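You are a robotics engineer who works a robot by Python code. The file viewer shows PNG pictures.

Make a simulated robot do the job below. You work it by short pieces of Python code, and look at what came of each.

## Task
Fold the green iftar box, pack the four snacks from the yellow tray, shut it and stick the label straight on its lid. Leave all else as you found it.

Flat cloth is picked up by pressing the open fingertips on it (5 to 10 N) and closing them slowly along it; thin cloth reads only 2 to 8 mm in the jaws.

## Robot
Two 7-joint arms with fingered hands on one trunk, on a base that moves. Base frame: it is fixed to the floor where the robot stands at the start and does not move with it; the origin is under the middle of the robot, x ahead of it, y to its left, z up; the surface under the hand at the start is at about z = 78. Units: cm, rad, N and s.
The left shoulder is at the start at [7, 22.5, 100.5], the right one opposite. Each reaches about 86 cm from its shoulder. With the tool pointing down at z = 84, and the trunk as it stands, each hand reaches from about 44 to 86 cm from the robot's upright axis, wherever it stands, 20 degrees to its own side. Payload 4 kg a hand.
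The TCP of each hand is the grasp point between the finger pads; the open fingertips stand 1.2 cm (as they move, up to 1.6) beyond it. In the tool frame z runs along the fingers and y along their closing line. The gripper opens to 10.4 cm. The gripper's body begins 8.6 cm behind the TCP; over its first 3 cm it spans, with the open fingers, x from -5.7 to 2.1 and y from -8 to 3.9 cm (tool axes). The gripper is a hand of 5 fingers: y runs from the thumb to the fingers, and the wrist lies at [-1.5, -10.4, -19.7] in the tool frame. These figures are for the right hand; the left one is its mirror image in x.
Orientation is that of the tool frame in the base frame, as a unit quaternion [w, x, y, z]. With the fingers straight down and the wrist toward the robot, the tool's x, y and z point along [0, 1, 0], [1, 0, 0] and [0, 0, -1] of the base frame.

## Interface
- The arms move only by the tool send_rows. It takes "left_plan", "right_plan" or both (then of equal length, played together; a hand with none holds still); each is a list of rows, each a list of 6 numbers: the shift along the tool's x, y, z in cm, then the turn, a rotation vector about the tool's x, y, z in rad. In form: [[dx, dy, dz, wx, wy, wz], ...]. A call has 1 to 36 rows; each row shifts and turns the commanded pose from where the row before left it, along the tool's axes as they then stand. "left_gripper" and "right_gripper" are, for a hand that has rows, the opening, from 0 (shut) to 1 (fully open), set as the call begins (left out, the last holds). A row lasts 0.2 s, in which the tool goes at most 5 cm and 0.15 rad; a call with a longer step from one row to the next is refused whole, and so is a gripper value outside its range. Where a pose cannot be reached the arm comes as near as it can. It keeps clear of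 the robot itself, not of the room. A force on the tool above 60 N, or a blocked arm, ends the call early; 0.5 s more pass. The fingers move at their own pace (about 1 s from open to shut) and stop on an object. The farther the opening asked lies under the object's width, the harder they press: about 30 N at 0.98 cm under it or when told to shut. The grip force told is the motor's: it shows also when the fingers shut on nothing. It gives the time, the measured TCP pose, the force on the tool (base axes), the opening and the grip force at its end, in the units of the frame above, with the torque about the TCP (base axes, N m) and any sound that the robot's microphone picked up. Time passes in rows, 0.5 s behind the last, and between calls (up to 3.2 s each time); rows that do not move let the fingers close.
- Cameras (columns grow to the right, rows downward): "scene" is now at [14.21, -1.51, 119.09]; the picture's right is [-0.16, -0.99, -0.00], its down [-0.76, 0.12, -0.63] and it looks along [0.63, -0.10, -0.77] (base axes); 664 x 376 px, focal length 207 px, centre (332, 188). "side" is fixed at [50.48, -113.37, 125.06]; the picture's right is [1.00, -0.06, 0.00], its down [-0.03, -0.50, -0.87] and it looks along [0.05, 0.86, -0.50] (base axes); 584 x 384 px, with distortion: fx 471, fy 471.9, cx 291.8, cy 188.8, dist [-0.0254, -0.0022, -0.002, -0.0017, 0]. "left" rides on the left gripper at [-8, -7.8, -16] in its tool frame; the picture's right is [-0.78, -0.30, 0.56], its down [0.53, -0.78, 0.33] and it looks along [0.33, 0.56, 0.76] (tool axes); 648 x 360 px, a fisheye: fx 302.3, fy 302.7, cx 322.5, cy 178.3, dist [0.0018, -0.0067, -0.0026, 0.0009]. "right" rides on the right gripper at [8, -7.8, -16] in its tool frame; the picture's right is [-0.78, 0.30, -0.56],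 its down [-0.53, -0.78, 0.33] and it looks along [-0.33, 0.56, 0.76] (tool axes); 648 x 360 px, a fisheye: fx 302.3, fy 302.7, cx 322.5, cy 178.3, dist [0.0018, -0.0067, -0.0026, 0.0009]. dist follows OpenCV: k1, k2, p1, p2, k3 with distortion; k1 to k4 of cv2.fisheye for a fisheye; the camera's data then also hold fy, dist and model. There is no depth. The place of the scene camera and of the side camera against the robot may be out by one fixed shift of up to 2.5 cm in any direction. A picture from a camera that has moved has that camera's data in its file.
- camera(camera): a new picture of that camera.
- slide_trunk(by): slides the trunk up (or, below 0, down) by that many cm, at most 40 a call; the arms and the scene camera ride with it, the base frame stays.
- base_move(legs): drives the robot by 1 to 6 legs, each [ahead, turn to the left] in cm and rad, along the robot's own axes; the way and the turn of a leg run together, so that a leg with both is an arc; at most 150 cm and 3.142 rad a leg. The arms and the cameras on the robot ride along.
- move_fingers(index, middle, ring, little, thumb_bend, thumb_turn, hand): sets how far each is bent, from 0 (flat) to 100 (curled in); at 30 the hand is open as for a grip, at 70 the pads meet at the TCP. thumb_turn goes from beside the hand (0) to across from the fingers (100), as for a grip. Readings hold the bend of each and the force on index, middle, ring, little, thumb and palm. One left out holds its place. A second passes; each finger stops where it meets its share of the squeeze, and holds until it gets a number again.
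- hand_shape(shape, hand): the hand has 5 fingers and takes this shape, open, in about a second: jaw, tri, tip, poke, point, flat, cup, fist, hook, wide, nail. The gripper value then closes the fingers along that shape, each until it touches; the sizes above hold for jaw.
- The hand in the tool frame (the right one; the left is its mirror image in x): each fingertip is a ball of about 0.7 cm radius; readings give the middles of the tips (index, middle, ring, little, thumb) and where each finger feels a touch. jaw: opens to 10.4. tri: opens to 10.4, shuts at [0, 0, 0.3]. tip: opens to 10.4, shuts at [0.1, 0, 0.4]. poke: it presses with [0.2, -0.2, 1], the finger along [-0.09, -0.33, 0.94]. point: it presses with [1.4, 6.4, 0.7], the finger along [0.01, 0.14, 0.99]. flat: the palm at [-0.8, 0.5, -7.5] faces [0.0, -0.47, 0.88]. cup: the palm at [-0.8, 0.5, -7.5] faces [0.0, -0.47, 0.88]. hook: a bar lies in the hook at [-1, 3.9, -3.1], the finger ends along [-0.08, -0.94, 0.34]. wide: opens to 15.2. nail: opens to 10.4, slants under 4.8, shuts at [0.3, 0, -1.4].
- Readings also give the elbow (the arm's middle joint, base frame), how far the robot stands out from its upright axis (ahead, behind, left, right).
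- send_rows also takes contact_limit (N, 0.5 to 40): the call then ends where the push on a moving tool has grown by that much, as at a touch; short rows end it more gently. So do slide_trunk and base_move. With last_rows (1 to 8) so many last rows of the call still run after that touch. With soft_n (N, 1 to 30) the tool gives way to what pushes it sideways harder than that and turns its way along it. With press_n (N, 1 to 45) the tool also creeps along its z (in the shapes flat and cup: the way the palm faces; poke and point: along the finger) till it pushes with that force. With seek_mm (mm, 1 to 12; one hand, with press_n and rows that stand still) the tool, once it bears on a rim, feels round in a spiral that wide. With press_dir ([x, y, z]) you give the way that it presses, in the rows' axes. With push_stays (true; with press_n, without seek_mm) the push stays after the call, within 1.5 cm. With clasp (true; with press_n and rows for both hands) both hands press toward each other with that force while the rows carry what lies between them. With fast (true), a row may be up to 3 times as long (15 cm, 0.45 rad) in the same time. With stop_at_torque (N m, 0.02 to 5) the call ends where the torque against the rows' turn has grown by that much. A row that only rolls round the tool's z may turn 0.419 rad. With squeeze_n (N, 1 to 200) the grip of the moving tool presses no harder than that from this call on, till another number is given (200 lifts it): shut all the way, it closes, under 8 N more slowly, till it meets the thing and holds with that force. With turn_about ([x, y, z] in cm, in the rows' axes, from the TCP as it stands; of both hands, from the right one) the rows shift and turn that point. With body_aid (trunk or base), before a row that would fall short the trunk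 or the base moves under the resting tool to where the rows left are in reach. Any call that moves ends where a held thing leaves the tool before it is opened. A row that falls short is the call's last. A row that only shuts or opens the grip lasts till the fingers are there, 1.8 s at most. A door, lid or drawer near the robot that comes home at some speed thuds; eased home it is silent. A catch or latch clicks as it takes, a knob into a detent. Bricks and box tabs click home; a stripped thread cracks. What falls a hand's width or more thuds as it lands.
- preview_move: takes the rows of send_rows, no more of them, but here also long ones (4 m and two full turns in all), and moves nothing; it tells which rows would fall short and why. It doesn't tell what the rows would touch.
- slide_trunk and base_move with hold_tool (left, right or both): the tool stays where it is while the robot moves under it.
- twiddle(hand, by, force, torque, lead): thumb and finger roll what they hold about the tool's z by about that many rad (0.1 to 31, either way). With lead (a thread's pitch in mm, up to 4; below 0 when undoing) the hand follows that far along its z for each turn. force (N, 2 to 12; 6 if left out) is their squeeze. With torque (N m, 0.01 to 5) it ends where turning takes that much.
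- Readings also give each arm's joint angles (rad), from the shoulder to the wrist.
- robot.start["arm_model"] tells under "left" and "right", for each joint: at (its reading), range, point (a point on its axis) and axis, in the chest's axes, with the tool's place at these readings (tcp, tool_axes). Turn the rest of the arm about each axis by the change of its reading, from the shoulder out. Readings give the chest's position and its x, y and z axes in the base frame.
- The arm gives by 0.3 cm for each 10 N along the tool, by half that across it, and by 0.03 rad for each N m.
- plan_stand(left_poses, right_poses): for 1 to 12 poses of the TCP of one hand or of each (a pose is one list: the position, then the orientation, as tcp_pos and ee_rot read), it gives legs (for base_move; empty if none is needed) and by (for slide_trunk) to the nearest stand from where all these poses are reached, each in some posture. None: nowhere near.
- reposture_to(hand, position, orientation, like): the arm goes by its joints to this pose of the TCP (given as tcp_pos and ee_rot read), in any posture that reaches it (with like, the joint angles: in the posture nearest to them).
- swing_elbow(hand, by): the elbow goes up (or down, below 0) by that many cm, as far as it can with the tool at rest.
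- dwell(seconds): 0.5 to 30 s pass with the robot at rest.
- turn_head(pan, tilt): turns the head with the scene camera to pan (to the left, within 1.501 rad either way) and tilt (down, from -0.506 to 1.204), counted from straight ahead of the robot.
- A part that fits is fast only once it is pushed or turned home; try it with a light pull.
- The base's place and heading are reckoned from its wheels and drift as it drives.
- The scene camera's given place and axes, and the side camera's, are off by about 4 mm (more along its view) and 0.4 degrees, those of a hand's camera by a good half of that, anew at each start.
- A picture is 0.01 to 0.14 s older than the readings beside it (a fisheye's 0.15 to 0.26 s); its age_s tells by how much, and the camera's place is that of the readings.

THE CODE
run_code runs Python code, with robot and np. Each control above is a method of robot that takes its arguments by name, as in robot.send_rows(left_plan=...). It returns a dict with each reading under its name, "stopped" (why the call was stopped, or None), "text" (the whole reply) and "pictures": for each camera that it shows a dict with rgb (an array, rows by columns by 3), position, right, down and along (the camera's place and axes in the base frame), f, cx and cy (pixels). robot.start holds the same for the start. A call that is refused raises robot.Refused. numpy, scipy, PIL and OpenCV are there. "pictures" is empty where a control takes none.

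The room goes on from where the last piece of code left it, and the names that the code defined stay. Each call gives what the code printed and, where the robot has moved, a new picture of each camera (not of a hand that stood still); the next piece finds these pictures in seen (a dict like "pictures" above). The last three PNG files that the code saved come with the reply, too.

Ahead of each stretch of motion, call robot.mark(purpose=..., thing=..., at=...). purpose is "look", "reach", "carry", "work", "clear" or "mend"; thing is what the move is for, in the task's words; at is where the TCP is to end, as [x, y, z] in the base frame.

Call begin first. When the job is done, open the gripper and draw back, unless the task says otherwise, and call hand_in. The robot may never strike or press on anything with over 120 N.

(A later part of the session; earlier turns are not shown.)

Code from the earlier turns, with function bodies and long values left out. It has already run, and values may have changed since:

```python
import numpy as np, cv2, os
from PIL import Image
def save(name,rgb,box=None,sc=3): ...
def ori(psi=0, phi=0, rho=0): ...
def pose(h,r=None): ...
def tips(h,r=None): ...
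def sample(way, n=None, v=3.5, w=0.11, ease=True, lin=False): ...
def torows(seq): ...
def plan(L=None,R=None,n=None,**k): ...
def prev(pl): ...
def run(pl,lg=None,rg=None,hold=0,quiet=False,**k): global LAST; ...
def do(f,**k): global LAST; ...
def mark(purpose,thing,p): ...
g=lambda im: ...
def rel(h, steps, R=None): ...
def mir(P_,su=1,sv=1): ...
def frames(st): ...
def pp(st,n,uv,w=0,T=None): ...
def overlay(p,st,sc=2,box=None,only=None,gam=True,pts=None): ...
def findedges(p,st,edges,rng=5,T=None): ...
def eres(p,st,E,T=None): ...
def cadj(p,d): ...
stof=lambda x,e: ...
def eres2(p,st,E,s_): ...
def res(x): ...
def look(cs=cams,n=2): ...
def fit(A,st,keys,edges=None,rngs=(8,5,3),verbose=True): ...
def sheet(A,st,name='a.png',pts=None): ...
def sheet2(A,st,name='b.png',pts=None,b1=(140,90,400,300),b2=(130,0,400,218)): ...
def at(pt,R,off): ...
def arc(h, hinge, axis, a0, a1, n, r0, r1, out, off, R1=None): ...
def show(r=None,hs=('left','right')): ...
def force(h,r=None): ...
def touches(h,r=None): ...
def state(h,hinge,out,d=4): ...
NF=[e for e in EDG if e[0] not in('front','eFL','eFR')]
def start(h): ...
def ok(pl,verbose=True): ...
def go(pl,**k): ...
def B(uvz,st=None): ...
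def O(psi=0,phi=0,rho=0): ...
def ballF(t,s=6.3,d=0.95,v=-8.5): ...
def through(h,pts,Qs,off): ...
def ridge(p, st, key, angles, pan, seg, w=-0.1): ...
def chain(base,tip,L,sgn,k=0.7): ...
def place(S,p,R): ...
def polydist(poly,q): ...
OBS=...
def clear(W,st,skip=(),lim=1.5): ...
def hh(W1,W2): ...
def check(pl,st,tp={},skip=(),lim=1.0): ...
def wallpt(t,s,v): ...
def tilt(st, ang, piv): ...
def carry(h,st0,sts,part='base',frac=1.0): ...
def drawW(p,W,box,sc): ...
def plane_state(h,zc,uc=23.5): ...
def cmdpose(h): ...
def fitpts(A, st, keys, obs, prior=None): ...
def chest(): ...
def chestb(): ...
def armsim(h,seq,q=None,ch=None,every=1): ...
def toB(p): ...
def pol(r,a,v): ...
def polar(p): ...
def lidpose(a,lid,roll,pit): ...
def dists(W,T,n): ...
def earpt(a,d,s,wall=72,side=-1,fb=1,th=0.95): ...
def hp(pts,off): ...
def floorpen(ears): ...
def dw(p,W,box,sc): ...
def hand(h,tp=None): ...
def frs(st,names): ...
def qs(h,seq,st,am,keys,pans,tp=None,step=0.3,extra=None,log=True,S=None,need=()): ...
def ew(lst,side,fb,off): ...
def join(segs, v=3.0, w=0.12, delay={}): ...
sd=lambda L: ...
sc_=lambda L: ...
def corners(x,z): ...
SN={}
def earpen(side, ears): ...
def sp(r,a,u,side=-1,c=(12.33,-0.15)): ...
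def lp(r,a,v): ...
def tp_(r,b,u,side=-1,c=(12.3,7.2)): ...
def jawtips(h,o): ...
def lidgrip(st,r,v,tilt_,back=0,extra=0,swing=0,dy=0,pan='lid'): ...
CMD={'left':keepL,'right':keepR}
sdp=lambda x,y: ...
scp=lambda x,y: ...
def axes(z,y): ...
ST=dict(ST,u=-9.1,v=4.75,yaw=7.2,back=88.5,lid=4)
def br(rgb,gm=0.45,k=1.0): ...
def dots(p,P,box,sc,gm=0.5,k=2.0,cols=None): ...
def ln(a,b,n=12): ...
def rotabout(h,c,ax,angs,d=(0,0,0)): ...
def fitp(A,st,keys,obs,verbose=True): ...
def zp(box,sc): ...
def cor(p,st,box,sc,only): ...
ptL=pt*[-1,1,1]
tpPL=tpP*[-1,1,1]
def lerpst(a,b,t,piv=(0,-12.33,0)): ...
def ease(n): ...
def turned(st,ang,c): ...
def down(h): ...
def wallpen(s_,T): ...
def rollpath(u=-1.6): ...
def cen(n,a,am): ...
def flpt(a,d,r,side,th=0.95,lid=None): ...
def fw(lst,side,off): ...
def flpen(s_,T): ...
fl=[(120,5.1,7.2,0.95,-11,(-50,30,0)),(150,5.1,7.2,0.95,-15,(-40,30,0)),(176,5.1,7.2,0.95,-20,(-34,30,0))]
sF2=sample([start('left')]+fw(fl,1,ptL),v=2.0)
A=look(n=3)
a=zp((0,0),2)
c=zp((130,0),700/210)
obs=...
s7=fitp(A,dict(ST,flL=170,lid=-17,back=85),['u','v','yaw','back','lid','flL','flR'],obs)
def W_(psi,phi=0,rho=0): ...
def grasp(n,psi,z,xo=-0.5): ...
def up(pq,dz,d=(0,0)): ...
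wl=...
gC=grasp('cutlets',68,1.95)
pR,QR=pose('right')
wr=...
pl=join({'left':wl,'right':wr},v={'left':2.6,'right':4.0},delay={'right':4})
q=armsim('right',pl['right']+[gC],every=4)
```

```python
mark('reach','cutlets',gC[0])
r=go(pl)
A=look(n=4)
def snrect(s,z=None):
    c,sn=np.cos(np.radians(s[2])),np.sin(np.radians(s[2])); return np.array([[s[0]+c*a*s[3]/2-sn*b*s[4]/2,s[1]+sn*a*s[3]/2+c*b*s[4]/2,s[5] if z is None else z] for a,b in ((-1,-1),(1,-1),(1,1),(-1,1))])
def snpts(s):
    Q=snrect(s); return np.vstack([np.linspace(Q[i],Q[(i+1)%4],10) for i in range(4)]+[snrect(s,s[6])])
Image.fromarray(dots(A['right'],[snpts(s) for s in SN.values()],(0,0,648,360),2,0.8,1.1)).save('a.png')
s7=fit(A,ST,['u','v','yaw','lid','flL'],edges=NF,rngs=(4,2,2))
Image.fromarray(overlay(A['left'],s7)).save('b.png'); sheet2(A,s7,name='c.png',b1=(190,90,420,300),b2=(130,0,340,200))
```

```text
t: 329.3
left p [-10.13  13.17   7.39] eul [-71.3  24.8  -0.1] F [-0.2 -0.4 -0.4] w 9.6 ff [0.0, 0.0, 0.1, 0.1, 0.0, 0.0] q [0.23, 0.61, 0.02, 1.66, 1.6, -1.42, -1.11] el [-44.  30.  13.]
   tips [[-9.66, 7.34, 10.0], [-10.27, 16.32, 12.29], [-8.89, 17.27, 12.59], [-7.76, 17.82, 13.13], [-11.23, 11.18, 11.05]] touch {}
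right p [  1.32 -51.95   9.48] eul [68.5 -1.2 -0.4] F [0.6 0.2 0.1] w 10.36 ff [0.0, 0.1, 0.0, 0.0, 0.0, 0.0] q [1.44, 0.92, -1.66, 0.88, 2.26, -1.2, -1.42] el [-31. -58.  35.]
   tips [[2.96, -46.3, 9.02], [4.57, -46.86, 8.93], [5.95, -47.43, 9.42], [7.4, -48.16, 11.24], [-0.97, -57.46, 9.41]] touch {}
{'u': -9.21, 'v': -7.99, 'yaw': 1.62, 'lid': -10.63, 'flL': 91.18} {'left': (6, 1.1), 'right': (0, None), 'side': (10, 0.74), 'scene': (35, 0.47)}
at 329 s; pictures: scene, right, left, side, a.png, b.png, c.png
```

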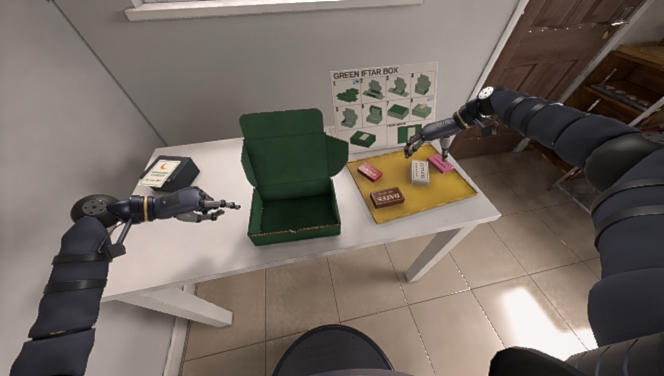

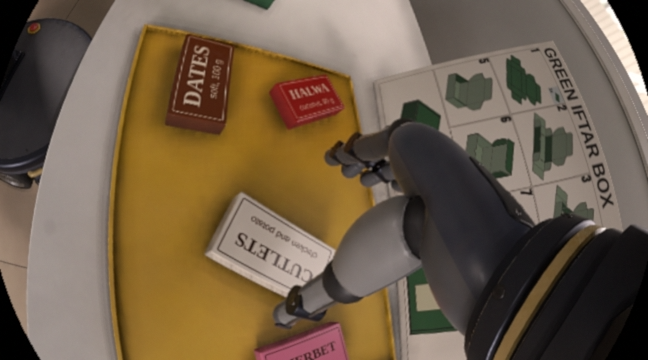

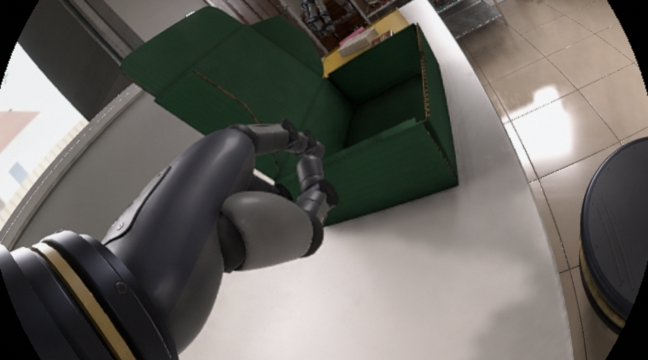

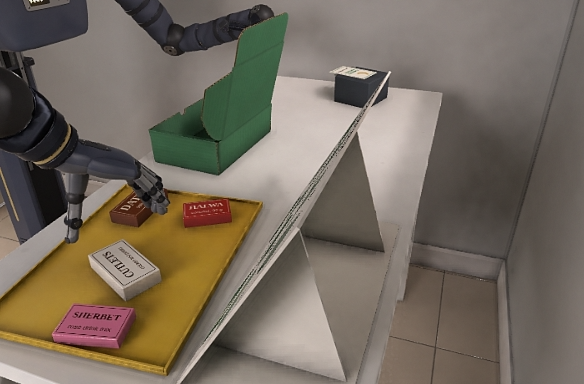

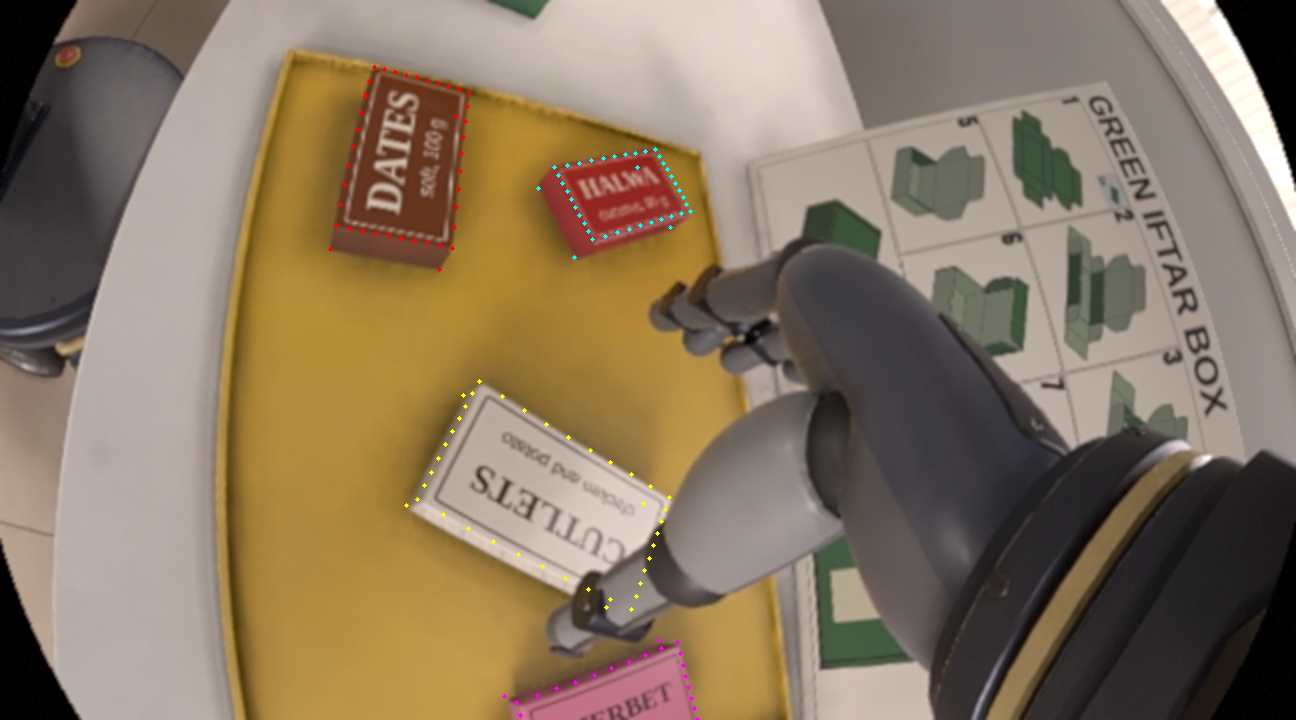

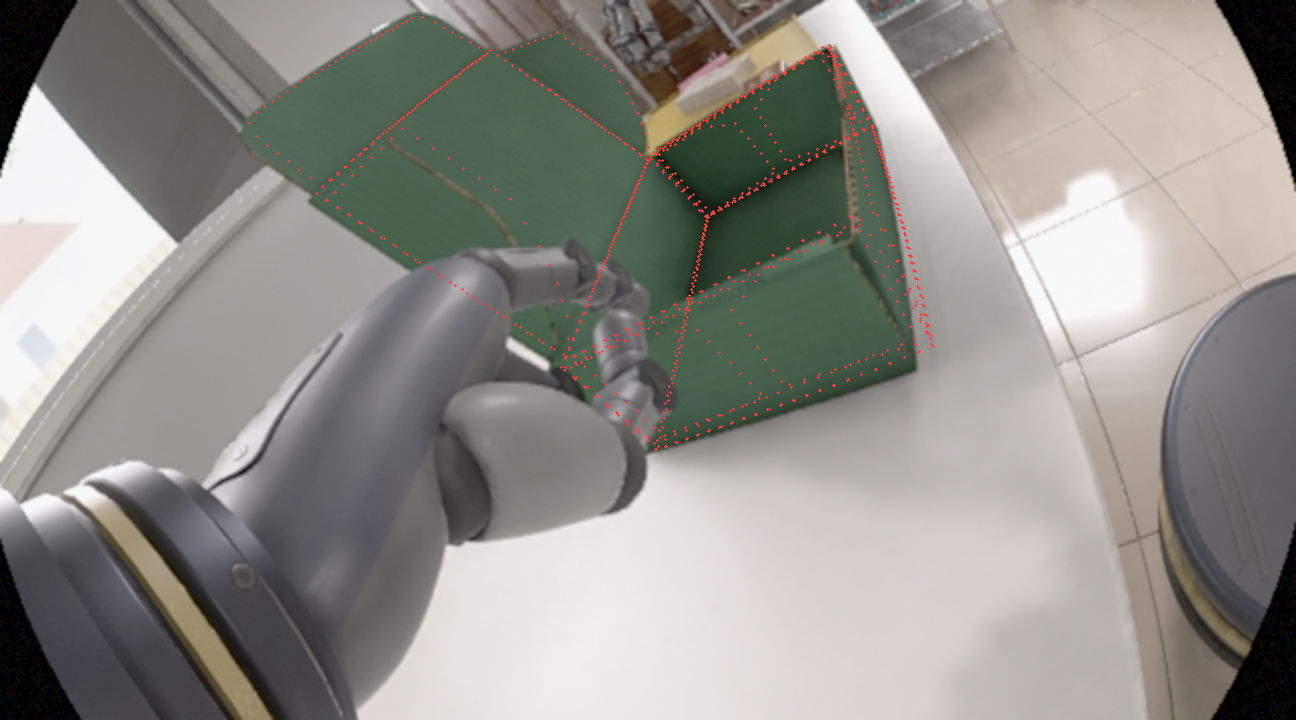

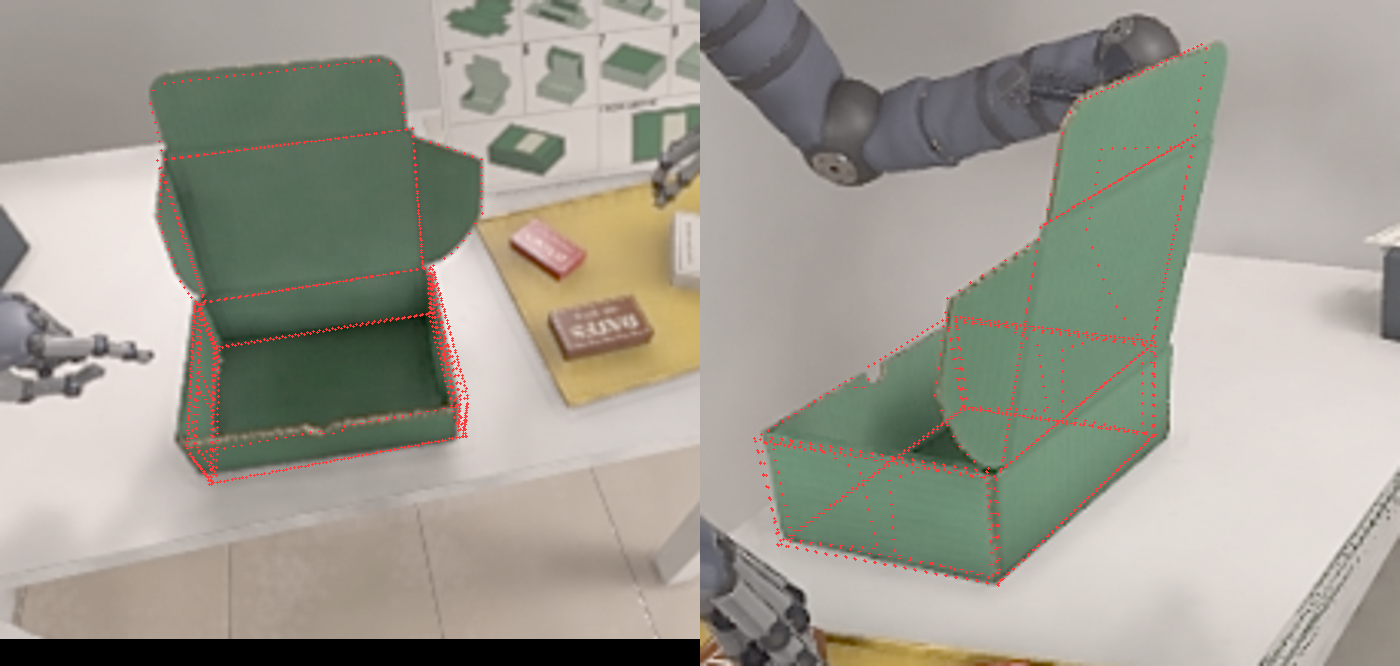

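```python
a=zp((0,0),2); b=zp((190,90),700/230); c=zp((130,0),700/210)
obs=[('left','flL',(27.7,17.54,-.11),a(390,140)),('left','flL',(21.94,17.56,-.11),a(490,209)),('left','lid',(30.63,11.27),a(309,200)),('left','outL',(-7.96,12.33,-.22),a(917,369)),('left','outL',(-7.96,19.66,-.22),a(848,246)),('left','flR',(27.7,-17.54),a(560,31)),('left','base',(7.85,-11.45),a(706,215)),
('side','outR',(-7.96,-12.33,-.22),c(83,542)),('side','outR',(7.96,-12.33,-.22),c(298,583)),('side','back',(7.96,12.2,-.22),c(469,436)),('side','flR',(27.7,-17.54),c(247,298)),('scene','flL',(21.94,17.56),b(157,215)),('scene','outL',(-7.96,12.33,-.22),b(202,476)),('scene','outR',(-7.96,-12.33,-.22),b(461,432))]
s7=fitp(A,ST,['u','v','yaw','back','lid','flL','flR'],obs); ST.update(s7)
CMD['right']=pose('right')
pl=plan(R=[up(gC,2.5),gC],v=2.2)
mark('reach','cutlets',gC[0])
r=go(pl,rg=0.78)
r=run(rel('right',[(0,0,0)]),rg=0,squeeze_n=10)
```

```text
{'u': -8.8, 'v': -7.51, 'yaw': -0.45, 'back': 89.57, 'lid': -15.09, 'flL': 91.57, 'flR': 18.29} res [[-0.1, 0.9], [3.8, 0.8], [1.5, 2.1], [1.4, 0.4], [-2.3, -0.6], [0.2, 0.5], [0.8, 3.9], [0.6, 0.4], [0.4, 1.3], [0.1, 0.8], [-0.5, 0.1], [7.0, 20.5], [0.2, 1.0], [0.1, 2.5]]
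t: 330.6
right p [  1.32 -52.01   1.97] eul [68.  -0.1 -0. ] F [ 0.7  0.2 -0.6] w 7.73 ff [0.1, 0.0, 0.0, 0.0, 0.1, 0.0] q [1.26, 0.84, -1.59, 0.72, 2.31, -1.16, -1.57] el [-30. -57.  32.]
   tips [[2.51, -47.53, 1.63], [4.12, -48.08, 1.59], [5.68, -48.43, 1.92], [7.13, -49.18, 3.46], [-0.46, -56.27, 1.65]] touch {}
t: 332.5
right p [  1.32 -52.07   2.  ] eul [68.  -0.2 -0.1] F [ 0.2 -0.   0.1] w 5.19 ff [5.3, 2.3, 2.4, 0.0, 10.2, 0.1] q [1.26, 0.84, -1.59, 0.72, 2.31, -1.16, -1.57] el [-30. -57.  32.]
   tips [[1.99, -48.81, 1.6], [3.56, -49.36, 1.58], [5.1, -50.12, 1.98], [6.29, -50.86, 3.18], [-0.17, -55.42, 1.67]] touch {0: [1.81, -49.29, 1.57], 1: [3.38, -50.0, 1.68], 2: [4.84, -50.55, 1.96], 4: [0.18, -54.89, 1.71]}
at 332 s; pictures: scene, right, side
```

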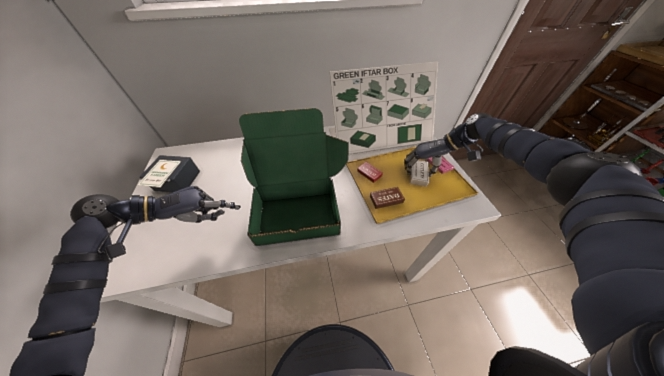

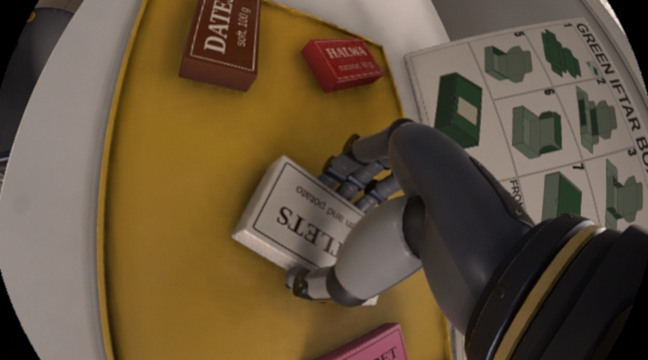

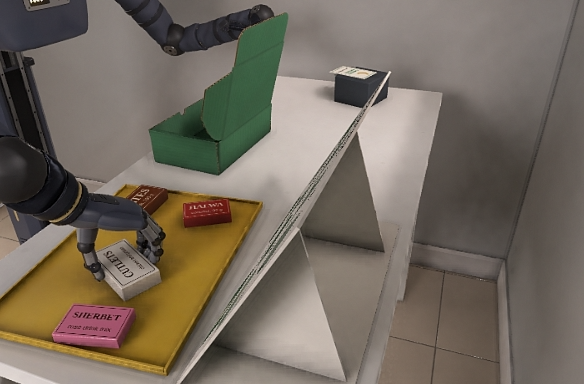

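```python
ST.update(back=88,lid=-13.3,flL=89)
def heldpts(n,pq):
    s=SN[n]; Q=np.vstack([snrect(s),snrect(s,s[6])]); Q=np.vstack([Q,(Q+np.roll(Q,1,0))/2]); return (Q-pq[0])@pq[1]
def chk2(seq,H,lim=1.0):
    for i,(p,Q) in enumerate(seq):
        W=np.c_[H@Q.T+p,np.zeros(len(H)),np.zeros(len(H))]; o=clear(W,ST,skip=('base','table','tray',HELD),lim=lim)
        if o: print(' held',i,{k:v[0] for k,v in o.items()})
def spot(u,v,psi,z,xo=-0.5): R=O(psi); return (B((u,v,z))-R@np.array([xo,0,0]),R)
HELD='cutlets'; H=heldpts(HELD,pose('right'))
pC=spot(0.6,-3.8,90,1.72)
w=[up(gC,3),(np.array([-3,-46,9.5]),W_(74)),(np.array([-8.8,-31,11.3]),W_(85)),(B((0.1,-8,11.0)),O(90)),up(pC,7.5),up(pC,3.0),pC]
pl=plan(R=w,v=4.0)
check(pl,ST,lim=1.2,skip=('base','table','tray',HELD)); chk2(pl['right'],H)
check({'right':[pC,pC]},ST,tp={'right':jawtips('right',0.64)},lim=1.5,skip=('base','table','tray',HELD))
prev(pl)
```

```text
16 rows; every row is in reach
right fingertips at the last pose, as now bent (base frame): [[37.6, -14.7, 79.6], [39.1, -15.4, 79.6], [40.6, -16.3, 80.0], [41.8, -17.0, 81.2], [35.0, -21.1, 79.7]]
at 332 s; pictures: scene, side
```

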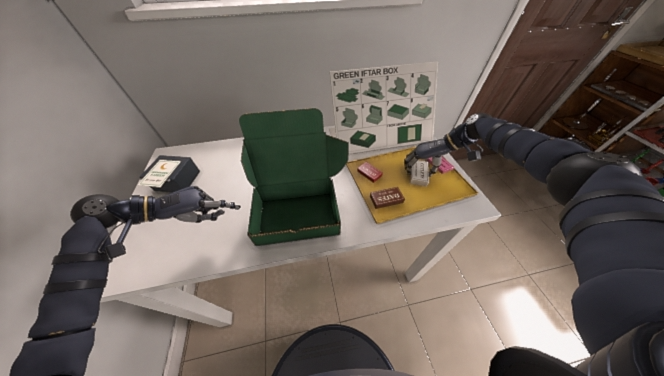

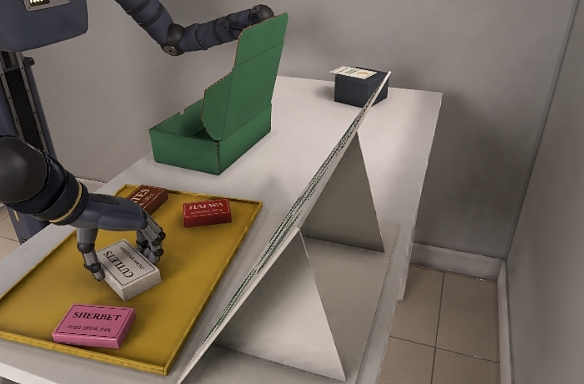

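```python
mark('carry','cutlets',pC[0])
r=go(pl)
A=look(n=3)
def moved(n,H,pq):
    X=H@pq[1].T+pq[0]; s=SN[n].copy(); s[:2]=X[:8].mean(0)[:2]; d=X[1]-X[0]; s[2]=np.degrees(np.arctan2(d[1],d[0])); s[5]=X[:4,2].mean(); s[6]=X[4:8,2].mean(); return s
IN={'cutlets':moved('cutlets',H,pose('right'))}; print(IN, toB([*IN['cutlets'][:2],0]))
Image.fromarray(np.vstack([dots(A[c],[snpts(s) for s in IN.values()],(0,0,648,360),2,0.6,1.3) for c in ('right','left')])).save('a.png')
```

```text
t: 336.2
right p [ -8.64 -11.22   1.72] eul [89.7 -0.3 -0.1] F [-0.7 -0.9  0.5] w 5.14 ff [5.3, 2.4, 2.1, 0.0, 9.7, 0.0] q [1.39, 0.46, -1.84, 1.49, 1.88, -0.68, -0.76] el [-23. -46.  32.]
   tips [[-9.22, -7.95, 1.31], [-7.55, -7.88, 1.29], [-5.94, -8.05, 1.75], [-4.47, -8.26, 2.89], [-8.76, -14.81, 1.44]] touch {0: [-9.22, -8.41, 1.35], 1: [-7.51, -8.52, 1.3], 2: [-5.95, -8.53, 1.71], 4: [-8.71, -14.15, 1.41]}
{'cutlets': array([ -8.20641749, -11.40458772,  -0.27491884,  10.49196586,
         5.68709641,   2.25413865,   0.01979022])} [ 0.62470659 -3.88776916  0.        ]
at 336 s; pictures: scene, right, side, a.png
```

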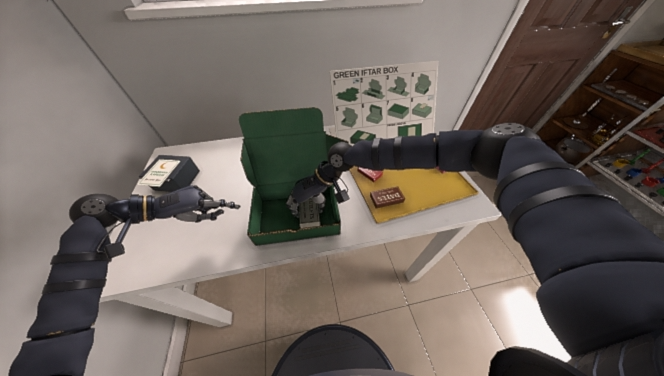

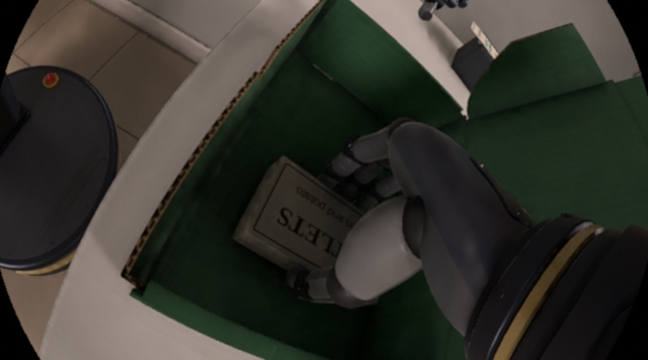

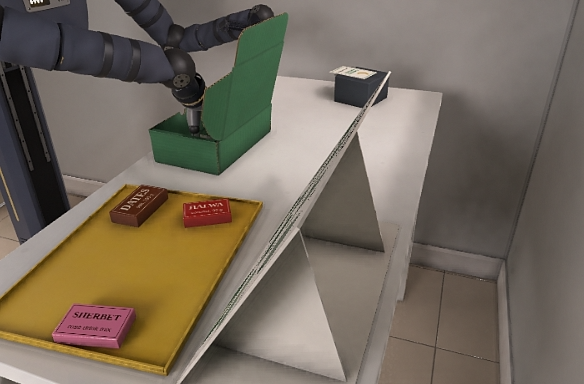

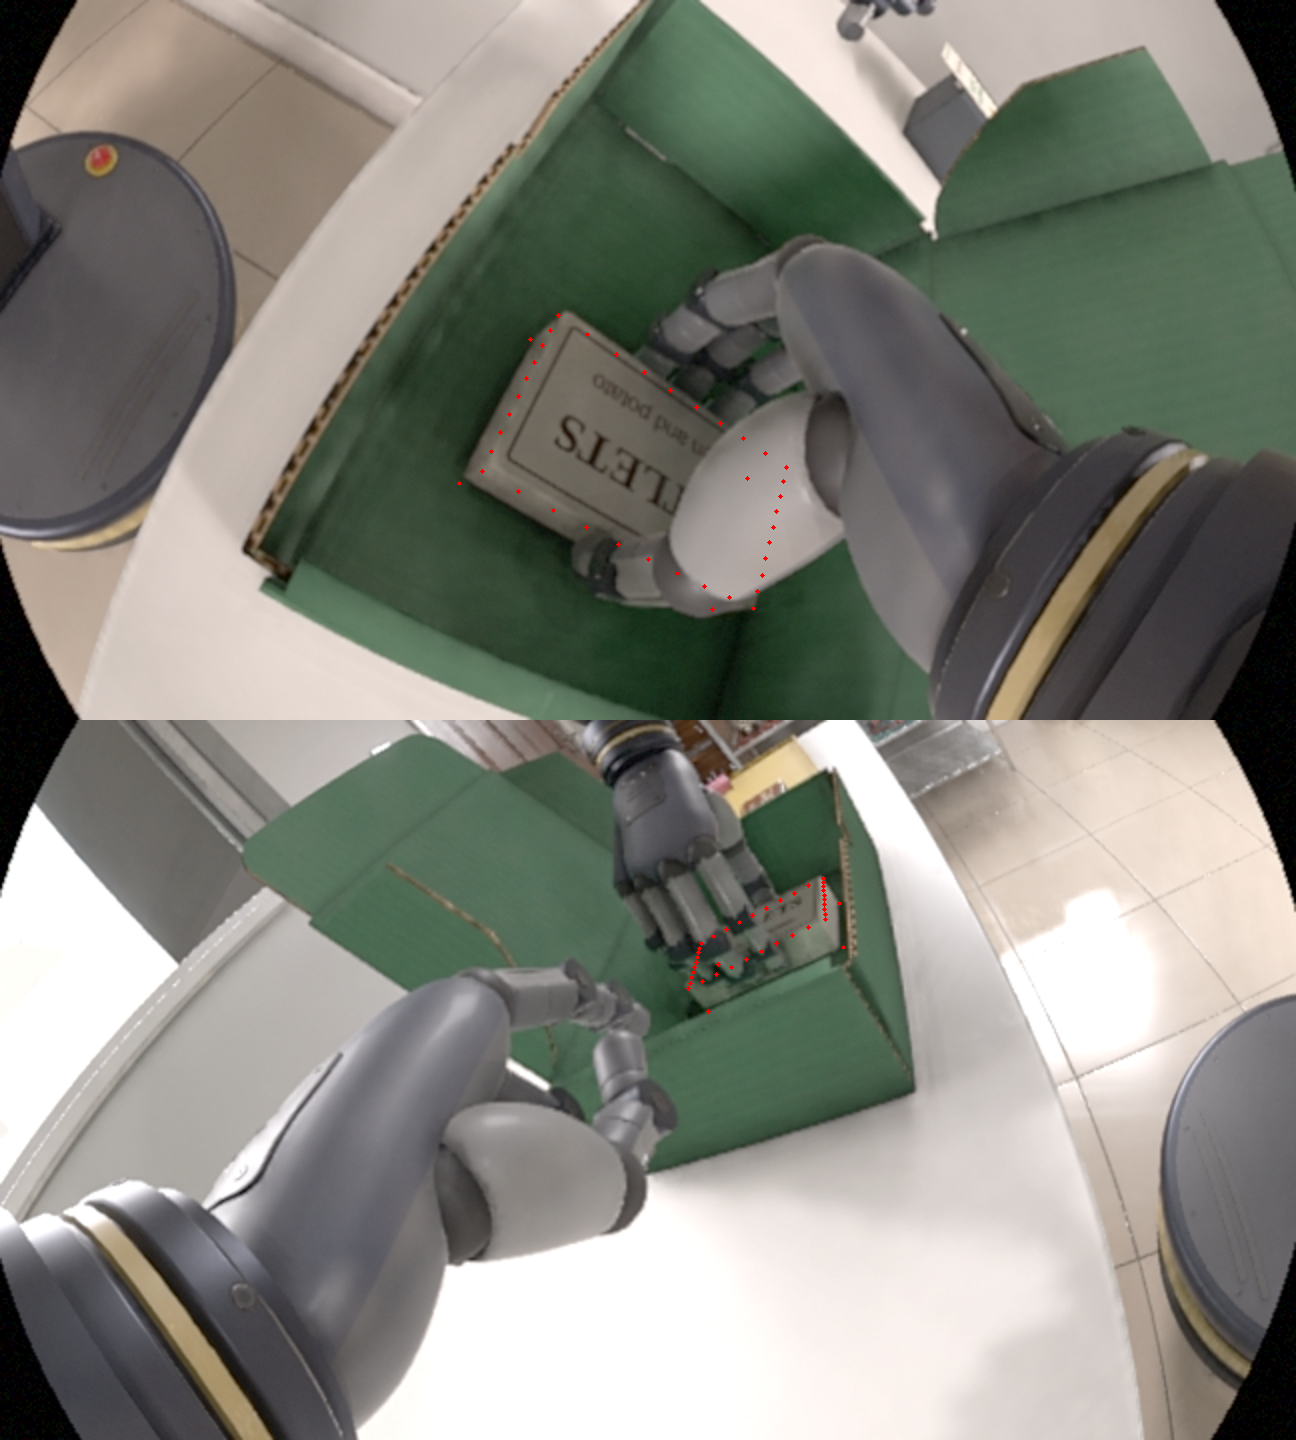

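```python
def addobs(n,s): OBS[n]=([tuple(x) for x in snrect(s)[:,:2]],s[5])
addobs('cutlets',IN['cutlets'])
gD=grasp('dates',4.8,1.95)
w=[up(pC,4),up(pC,8.6,(-0.4,-1)),(np.array([-10.5,-22,11.5]),W_(62)),(np.array([-9.5,-32,10]),W_(25)),up(gD,4.5),gD]
s=sample([start('right')]+w,v=4.0,w=0.135); pl={'right':[s[0]]*2+s}
check(pl,ST,tp={'right':jawtips('right',0.74)},lim=1.0,skip=('base','table','tray'))
mark('reach','dates',gD[0])
print(len(s),ok(pl))
```

```text
1 {'r': {'cutlets': (0.9, 'index')}} 
2 {'r': {'cutlets': (0.9, 'index')}} 
19 {'r': {'dates': (0.9, 'index')}} 
18 True
at 336 s; pictures: scene, side
```

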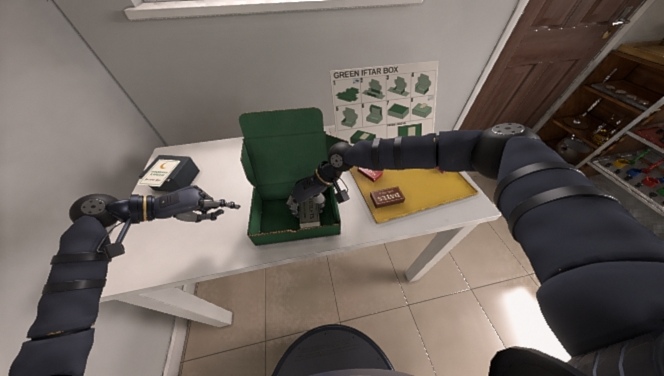

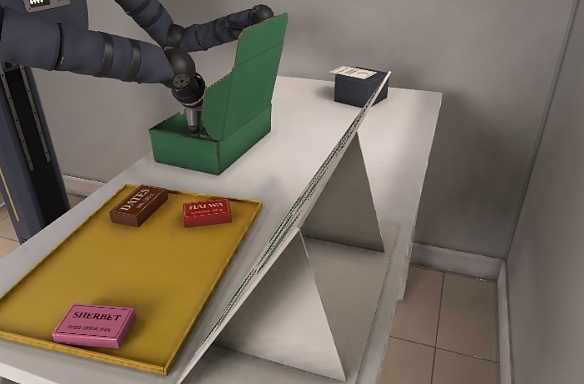

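```python
r=go(pl,rg=0.78)
A=look(n=3)
Image.fromarray(dots(A['right'],[snpts(s) for s in SN.values()],(0,0,648,360),2,0.8,1.1)).save('a.png')
```

```text
t: 341.2
right p [ -7.24 -36.75   2.  ] eul [ 4.7  0.2 -0.1] F [ 0.4  0.5 -0.7] w 8.21 ff [0.1, 0.1, 0.0, 0.0, 0.1, 0.0] q [1.46, 1.04, -1.99, 1.95, 0.6, -0.81, 1.32] el [-34. -61.  36.]
   tips [[-2.67, -35.86, 1.59], [-2.4, -37.48, 1.6], [-2.22, -39.04, 1.98], [-2.3, -40.64, 3.39], [-12.13, -37.19, 1.7]] touch {}
at 341 s; pictures: scene, right, side, a.png
```

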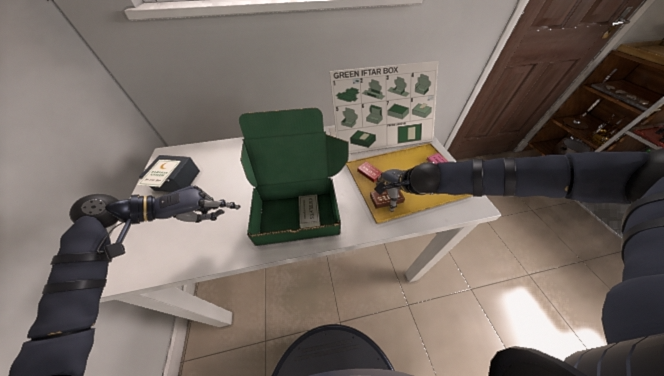

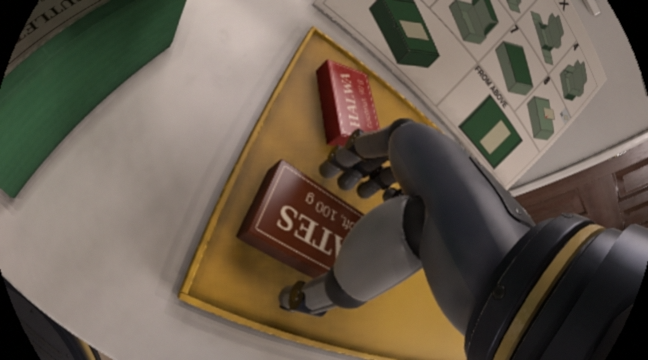

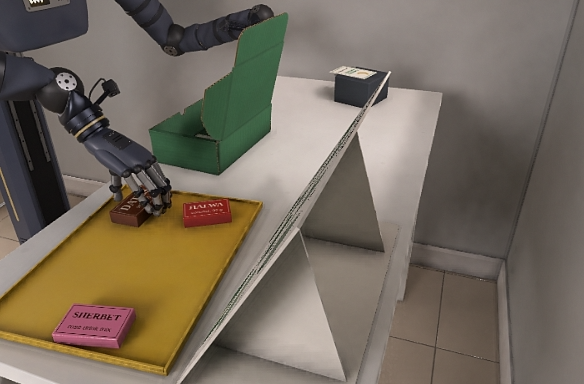

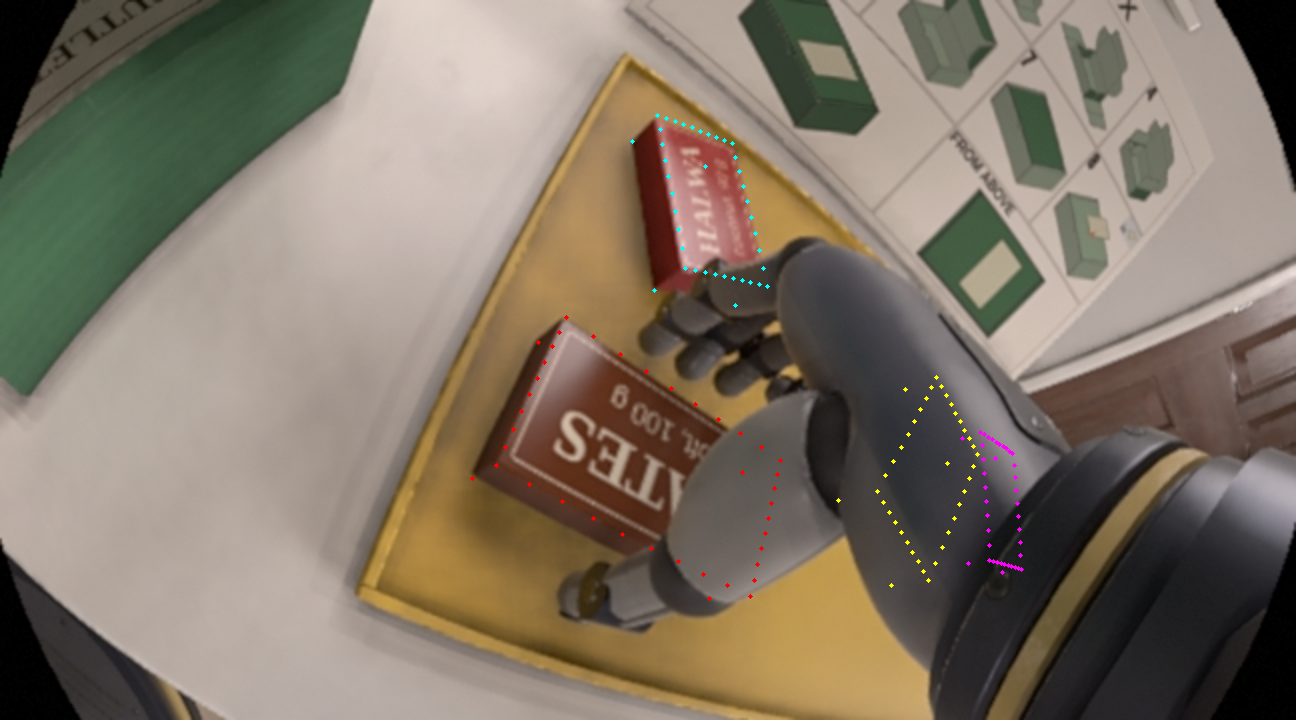

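```python
BOARD2=look(['right'],n=8)['right']
r=run(rel('right',[(0,0,0)]),rg=0,squeeze_n=10)
HELD='dates'; H=heldpts(HELD,pose('right'))
pD=spot(0.6,4.2,90,1.72)
w=[up(gD,3),(np.array([-9.3,-32.5,9.5]),W_(25)),(np.array([-10.0,-22,11.5]),W_(62)),(B((-0.4,-4,11.3)),O(87)),up(pD,7.5,(0,-0.8)),up(pD,3.0),pD]
pl=plan(R=w,v=4.0,w=0.135)
check(pl,ST,lim=1.2,skip=('base','table','tray',HELD)); chk2(pl['right'],H)
check({'right':[pD,pD]},ST,tp={'right':jawtips('right',0.62)},lim=1.5,skip=('base','table','tray',HELD))
print(len(pl['right']),ok(pl))
```

```text
t: 342.9
right p [ -7.27 -36.74   2.02] eul [ 4.7  0.2 -0.1] F [0.3 0.1 0. ] w 5.24 ff [1.7, 0.4, 1.0, 0.0, 3.0, 0.0] q [1.46, 1.04, -1.99, 1.95, 0.6, -0.81, 1.32] el [-34. -61.  36.]
   tips [[-4.18, -35.84, 1.63], [-4.02, -37.6, 1.53], [-3.94, -39.36, 2.01], [-2.69, -40.64, 3.37], [-10.84, -37.03, 1.66]] touch {0: [-4.71, -35.91, 1.66], 1: [-4.73, -37.59, 1.61], 2: [-4.57, -39.33, 2.06], 4: [-10.28, -36.97, 1.69]}
18 {'r': {'cutlets': (0.6, 'thumb')}} 
1 {'r': {'inL': (1.2, 'middle'), 'cutlets': (0.2, 'thumb')}} 
19 True
at 343 s; pictures: scene, right, side
```

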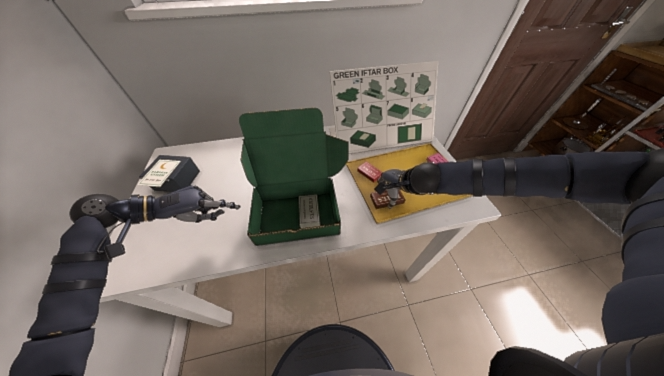

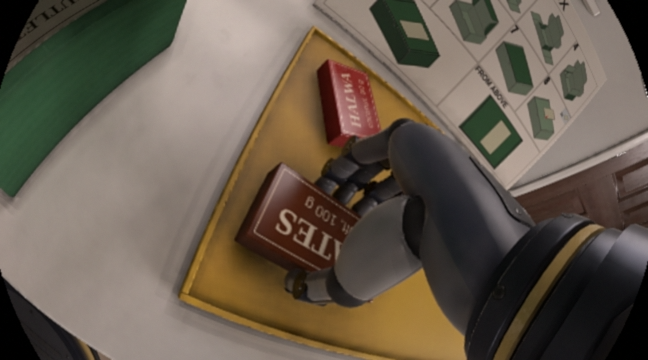

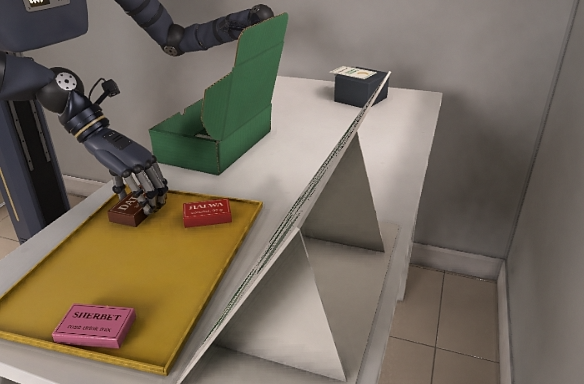

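```python
pD=spot(0.6,4.45,90,1.72)
w=[up(gD,3),(np.array([-9.3,-32.5,9.5]),W_(25)),(np.array([-10.0,-22,11.5]),W_(62)),(B((-0.4,-4,11.3)),O(87)),up(pD,7.5,(0,-0.8)),up(pD,3.0),pD]
s=sample([start('right')]+w,v=4.0,w=0.135); pl={'right':[s[0]]+s}
mark('carry','dates',pD[0])
r=go(pl)
A=look(n=3)
IN['dates']=moved('dates',H,pose('right')); print(IN, toB([*IN['dates'][:2],0]))
Image.fromarray(np.vstack([dots(A[c],[snpts(s) for s in IN.values()],(0,0,648,360),2,0.6,1.3) for c in ('right','left')])).save('a.png')
```

```text
t: 347.2
right p [-8.37 -2.92  1.57] eul [89.2 -0.   0.1] F [-0.1  0.3  1.1] w 4.92 ff [5.4, 2.6, 1.5, 0.0, 9.6, 0.2] q [1.4, 0.23, -1.87, 1.35, 1.88, -0.64, -0.66] el [-20. -39.  33.]
   tips [[-8.97, 0.24, 1.17], [-7.15, 0.14, 1.15], [-5.44, 0.14, 1.53], [-4.11, -0.04, 2.72], [-8.43, -6.31, 1.27]] touch {0: [-8.94, -0.31, 1.18], 1: [-7.24, -0.34, 1.17], 2: [-5.58, -0.34, 1.6], 4: [-8.45, -5.86, 1.34]}
{'cutlets': array([ -8.20641749, -11.40458772,  -0.27491884,  10.49196586,
         5.68709641,   2.25413865,   0.01979022]), 'dates': array([-7.9135786 , -2.92560935, 89.27456032,  5.40486096,  9.78722119,
        2.06379734, -0.10305787])} [0.85052139 4.59325888 0.        ]
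at 347 s; pictures: scene, right, side, a.png
```

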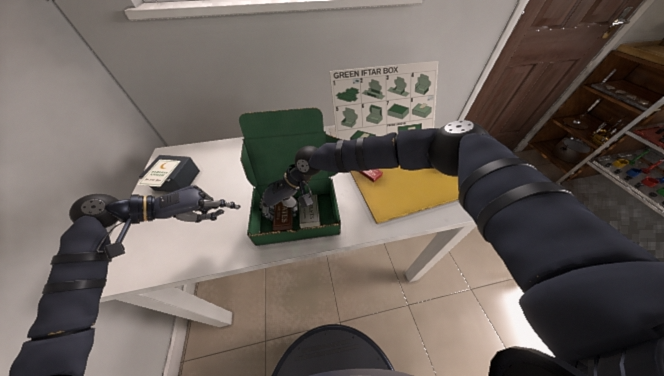

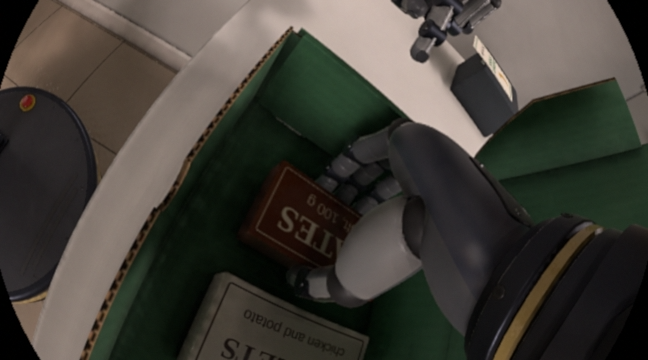

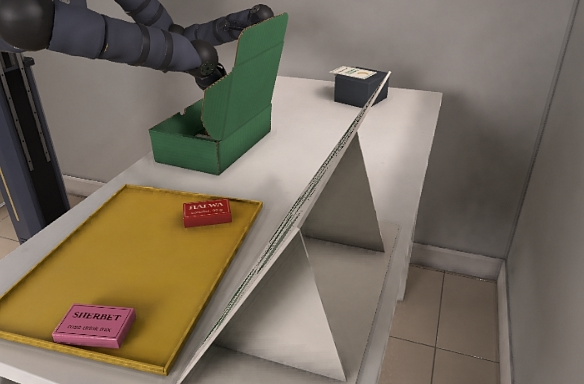

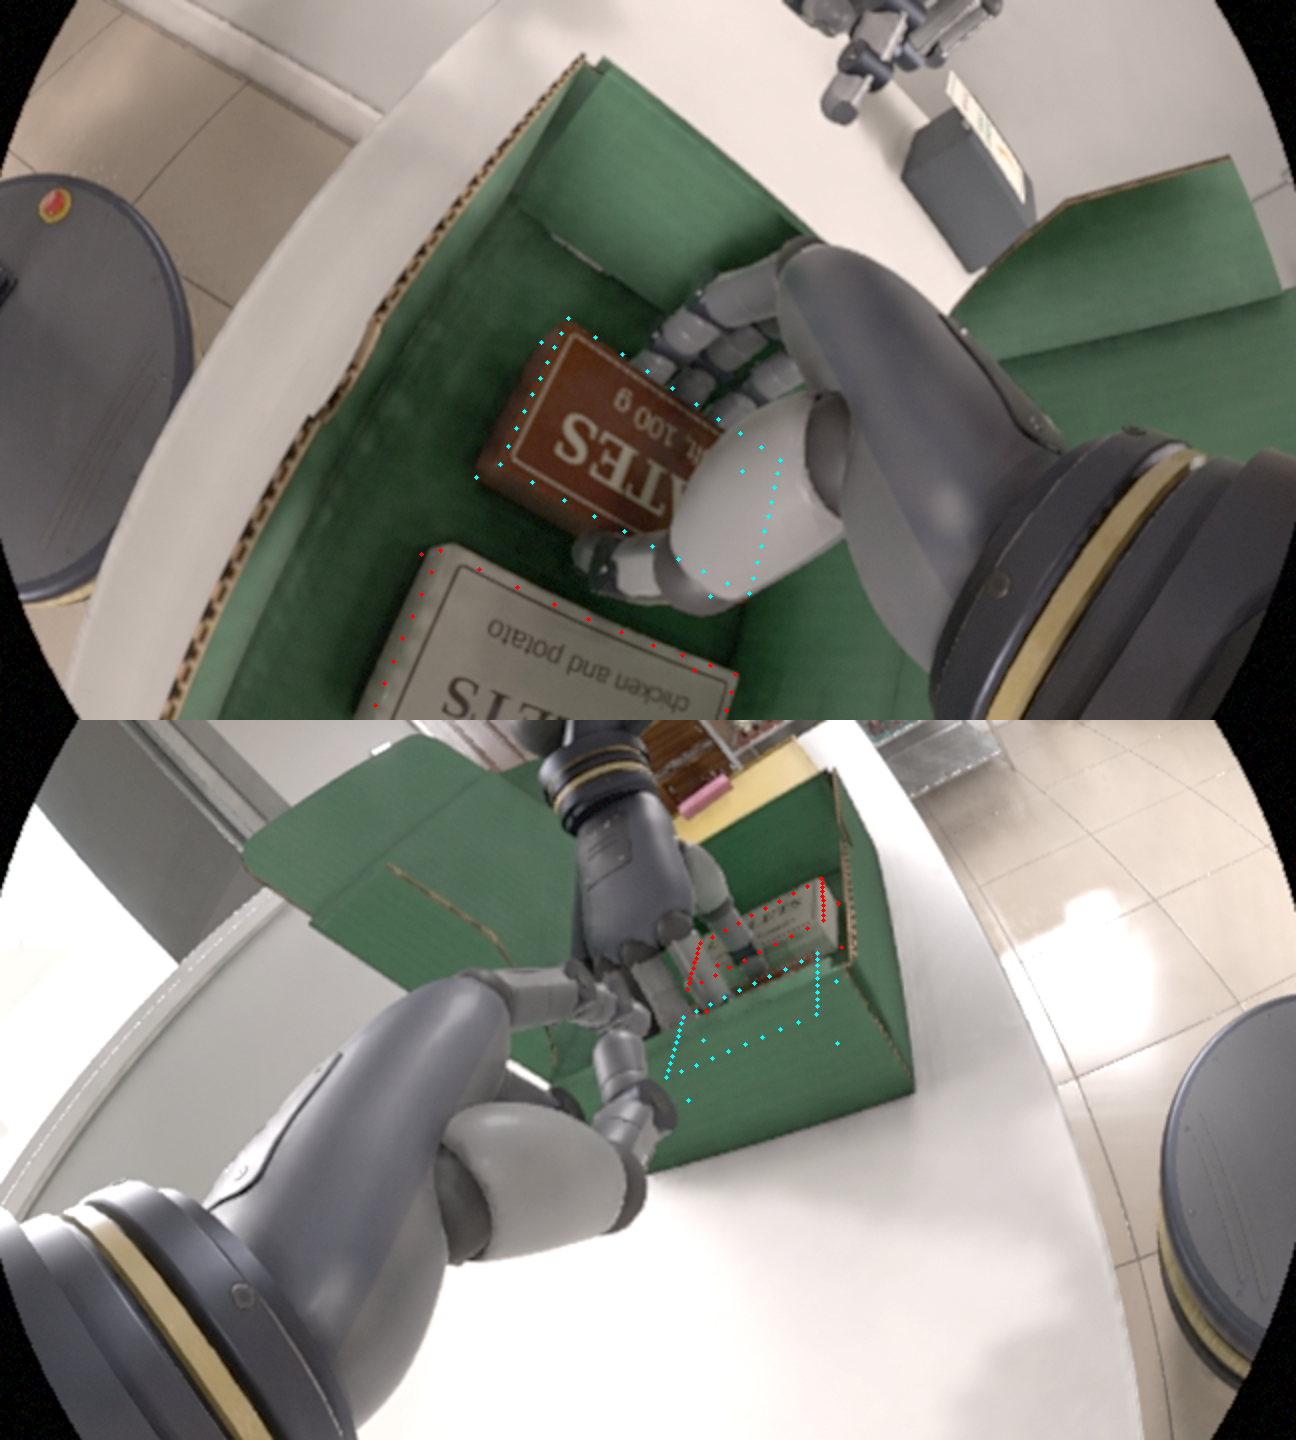

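```python
IN['dates'][[5,6]]=[2.12,-0.05]; addobs('dates',IN['dates'])
gH=grasp('halwa',34,1.9,xo=-0.7)
p0=start('right')
s1=[p0]*3+sample([p0,up(pD,3),up(pD,7.5,(-0.3,-1.2))],v=3.5)[1:]
w=[(B((-1.0,-4,11.3)),O(84)),(np.array([-9.8,-22,11.8]),W_(62)),(np.array([-5,-33,10.5]),W_(44)),up(gH,6.0,(-1.5,-0.5)),up(gH,3.0),gH]
s2=sample([s1[-1]]+w,v=4.0,w=0.135)
check({'right':s1},ST,tp={'right':jawtips('right',0.6)},lim=0.8,skip=('base','table','tray'))
check({'right':s2},ST,tp={'right':jawtips('right',1.0)},lim=1.2,skip=('base','table','tray'))
print(ok({'right':s1+s2[1:]}))
```

```text
1 {'r': {'dates': (0.2, 'index'), 'cutlets': (0.5, 'thumb')}} 
2 {'r': {'dates': (0.2, 'index'), 'cutlets': (0.5, 'thumb')}} 
7 {'r': {'flR': (0.5, 'little')}} 
14 {'r': {'halwa': (0.7, 'thumb')}} 
True
at 347 s; pictures: scene, side
```

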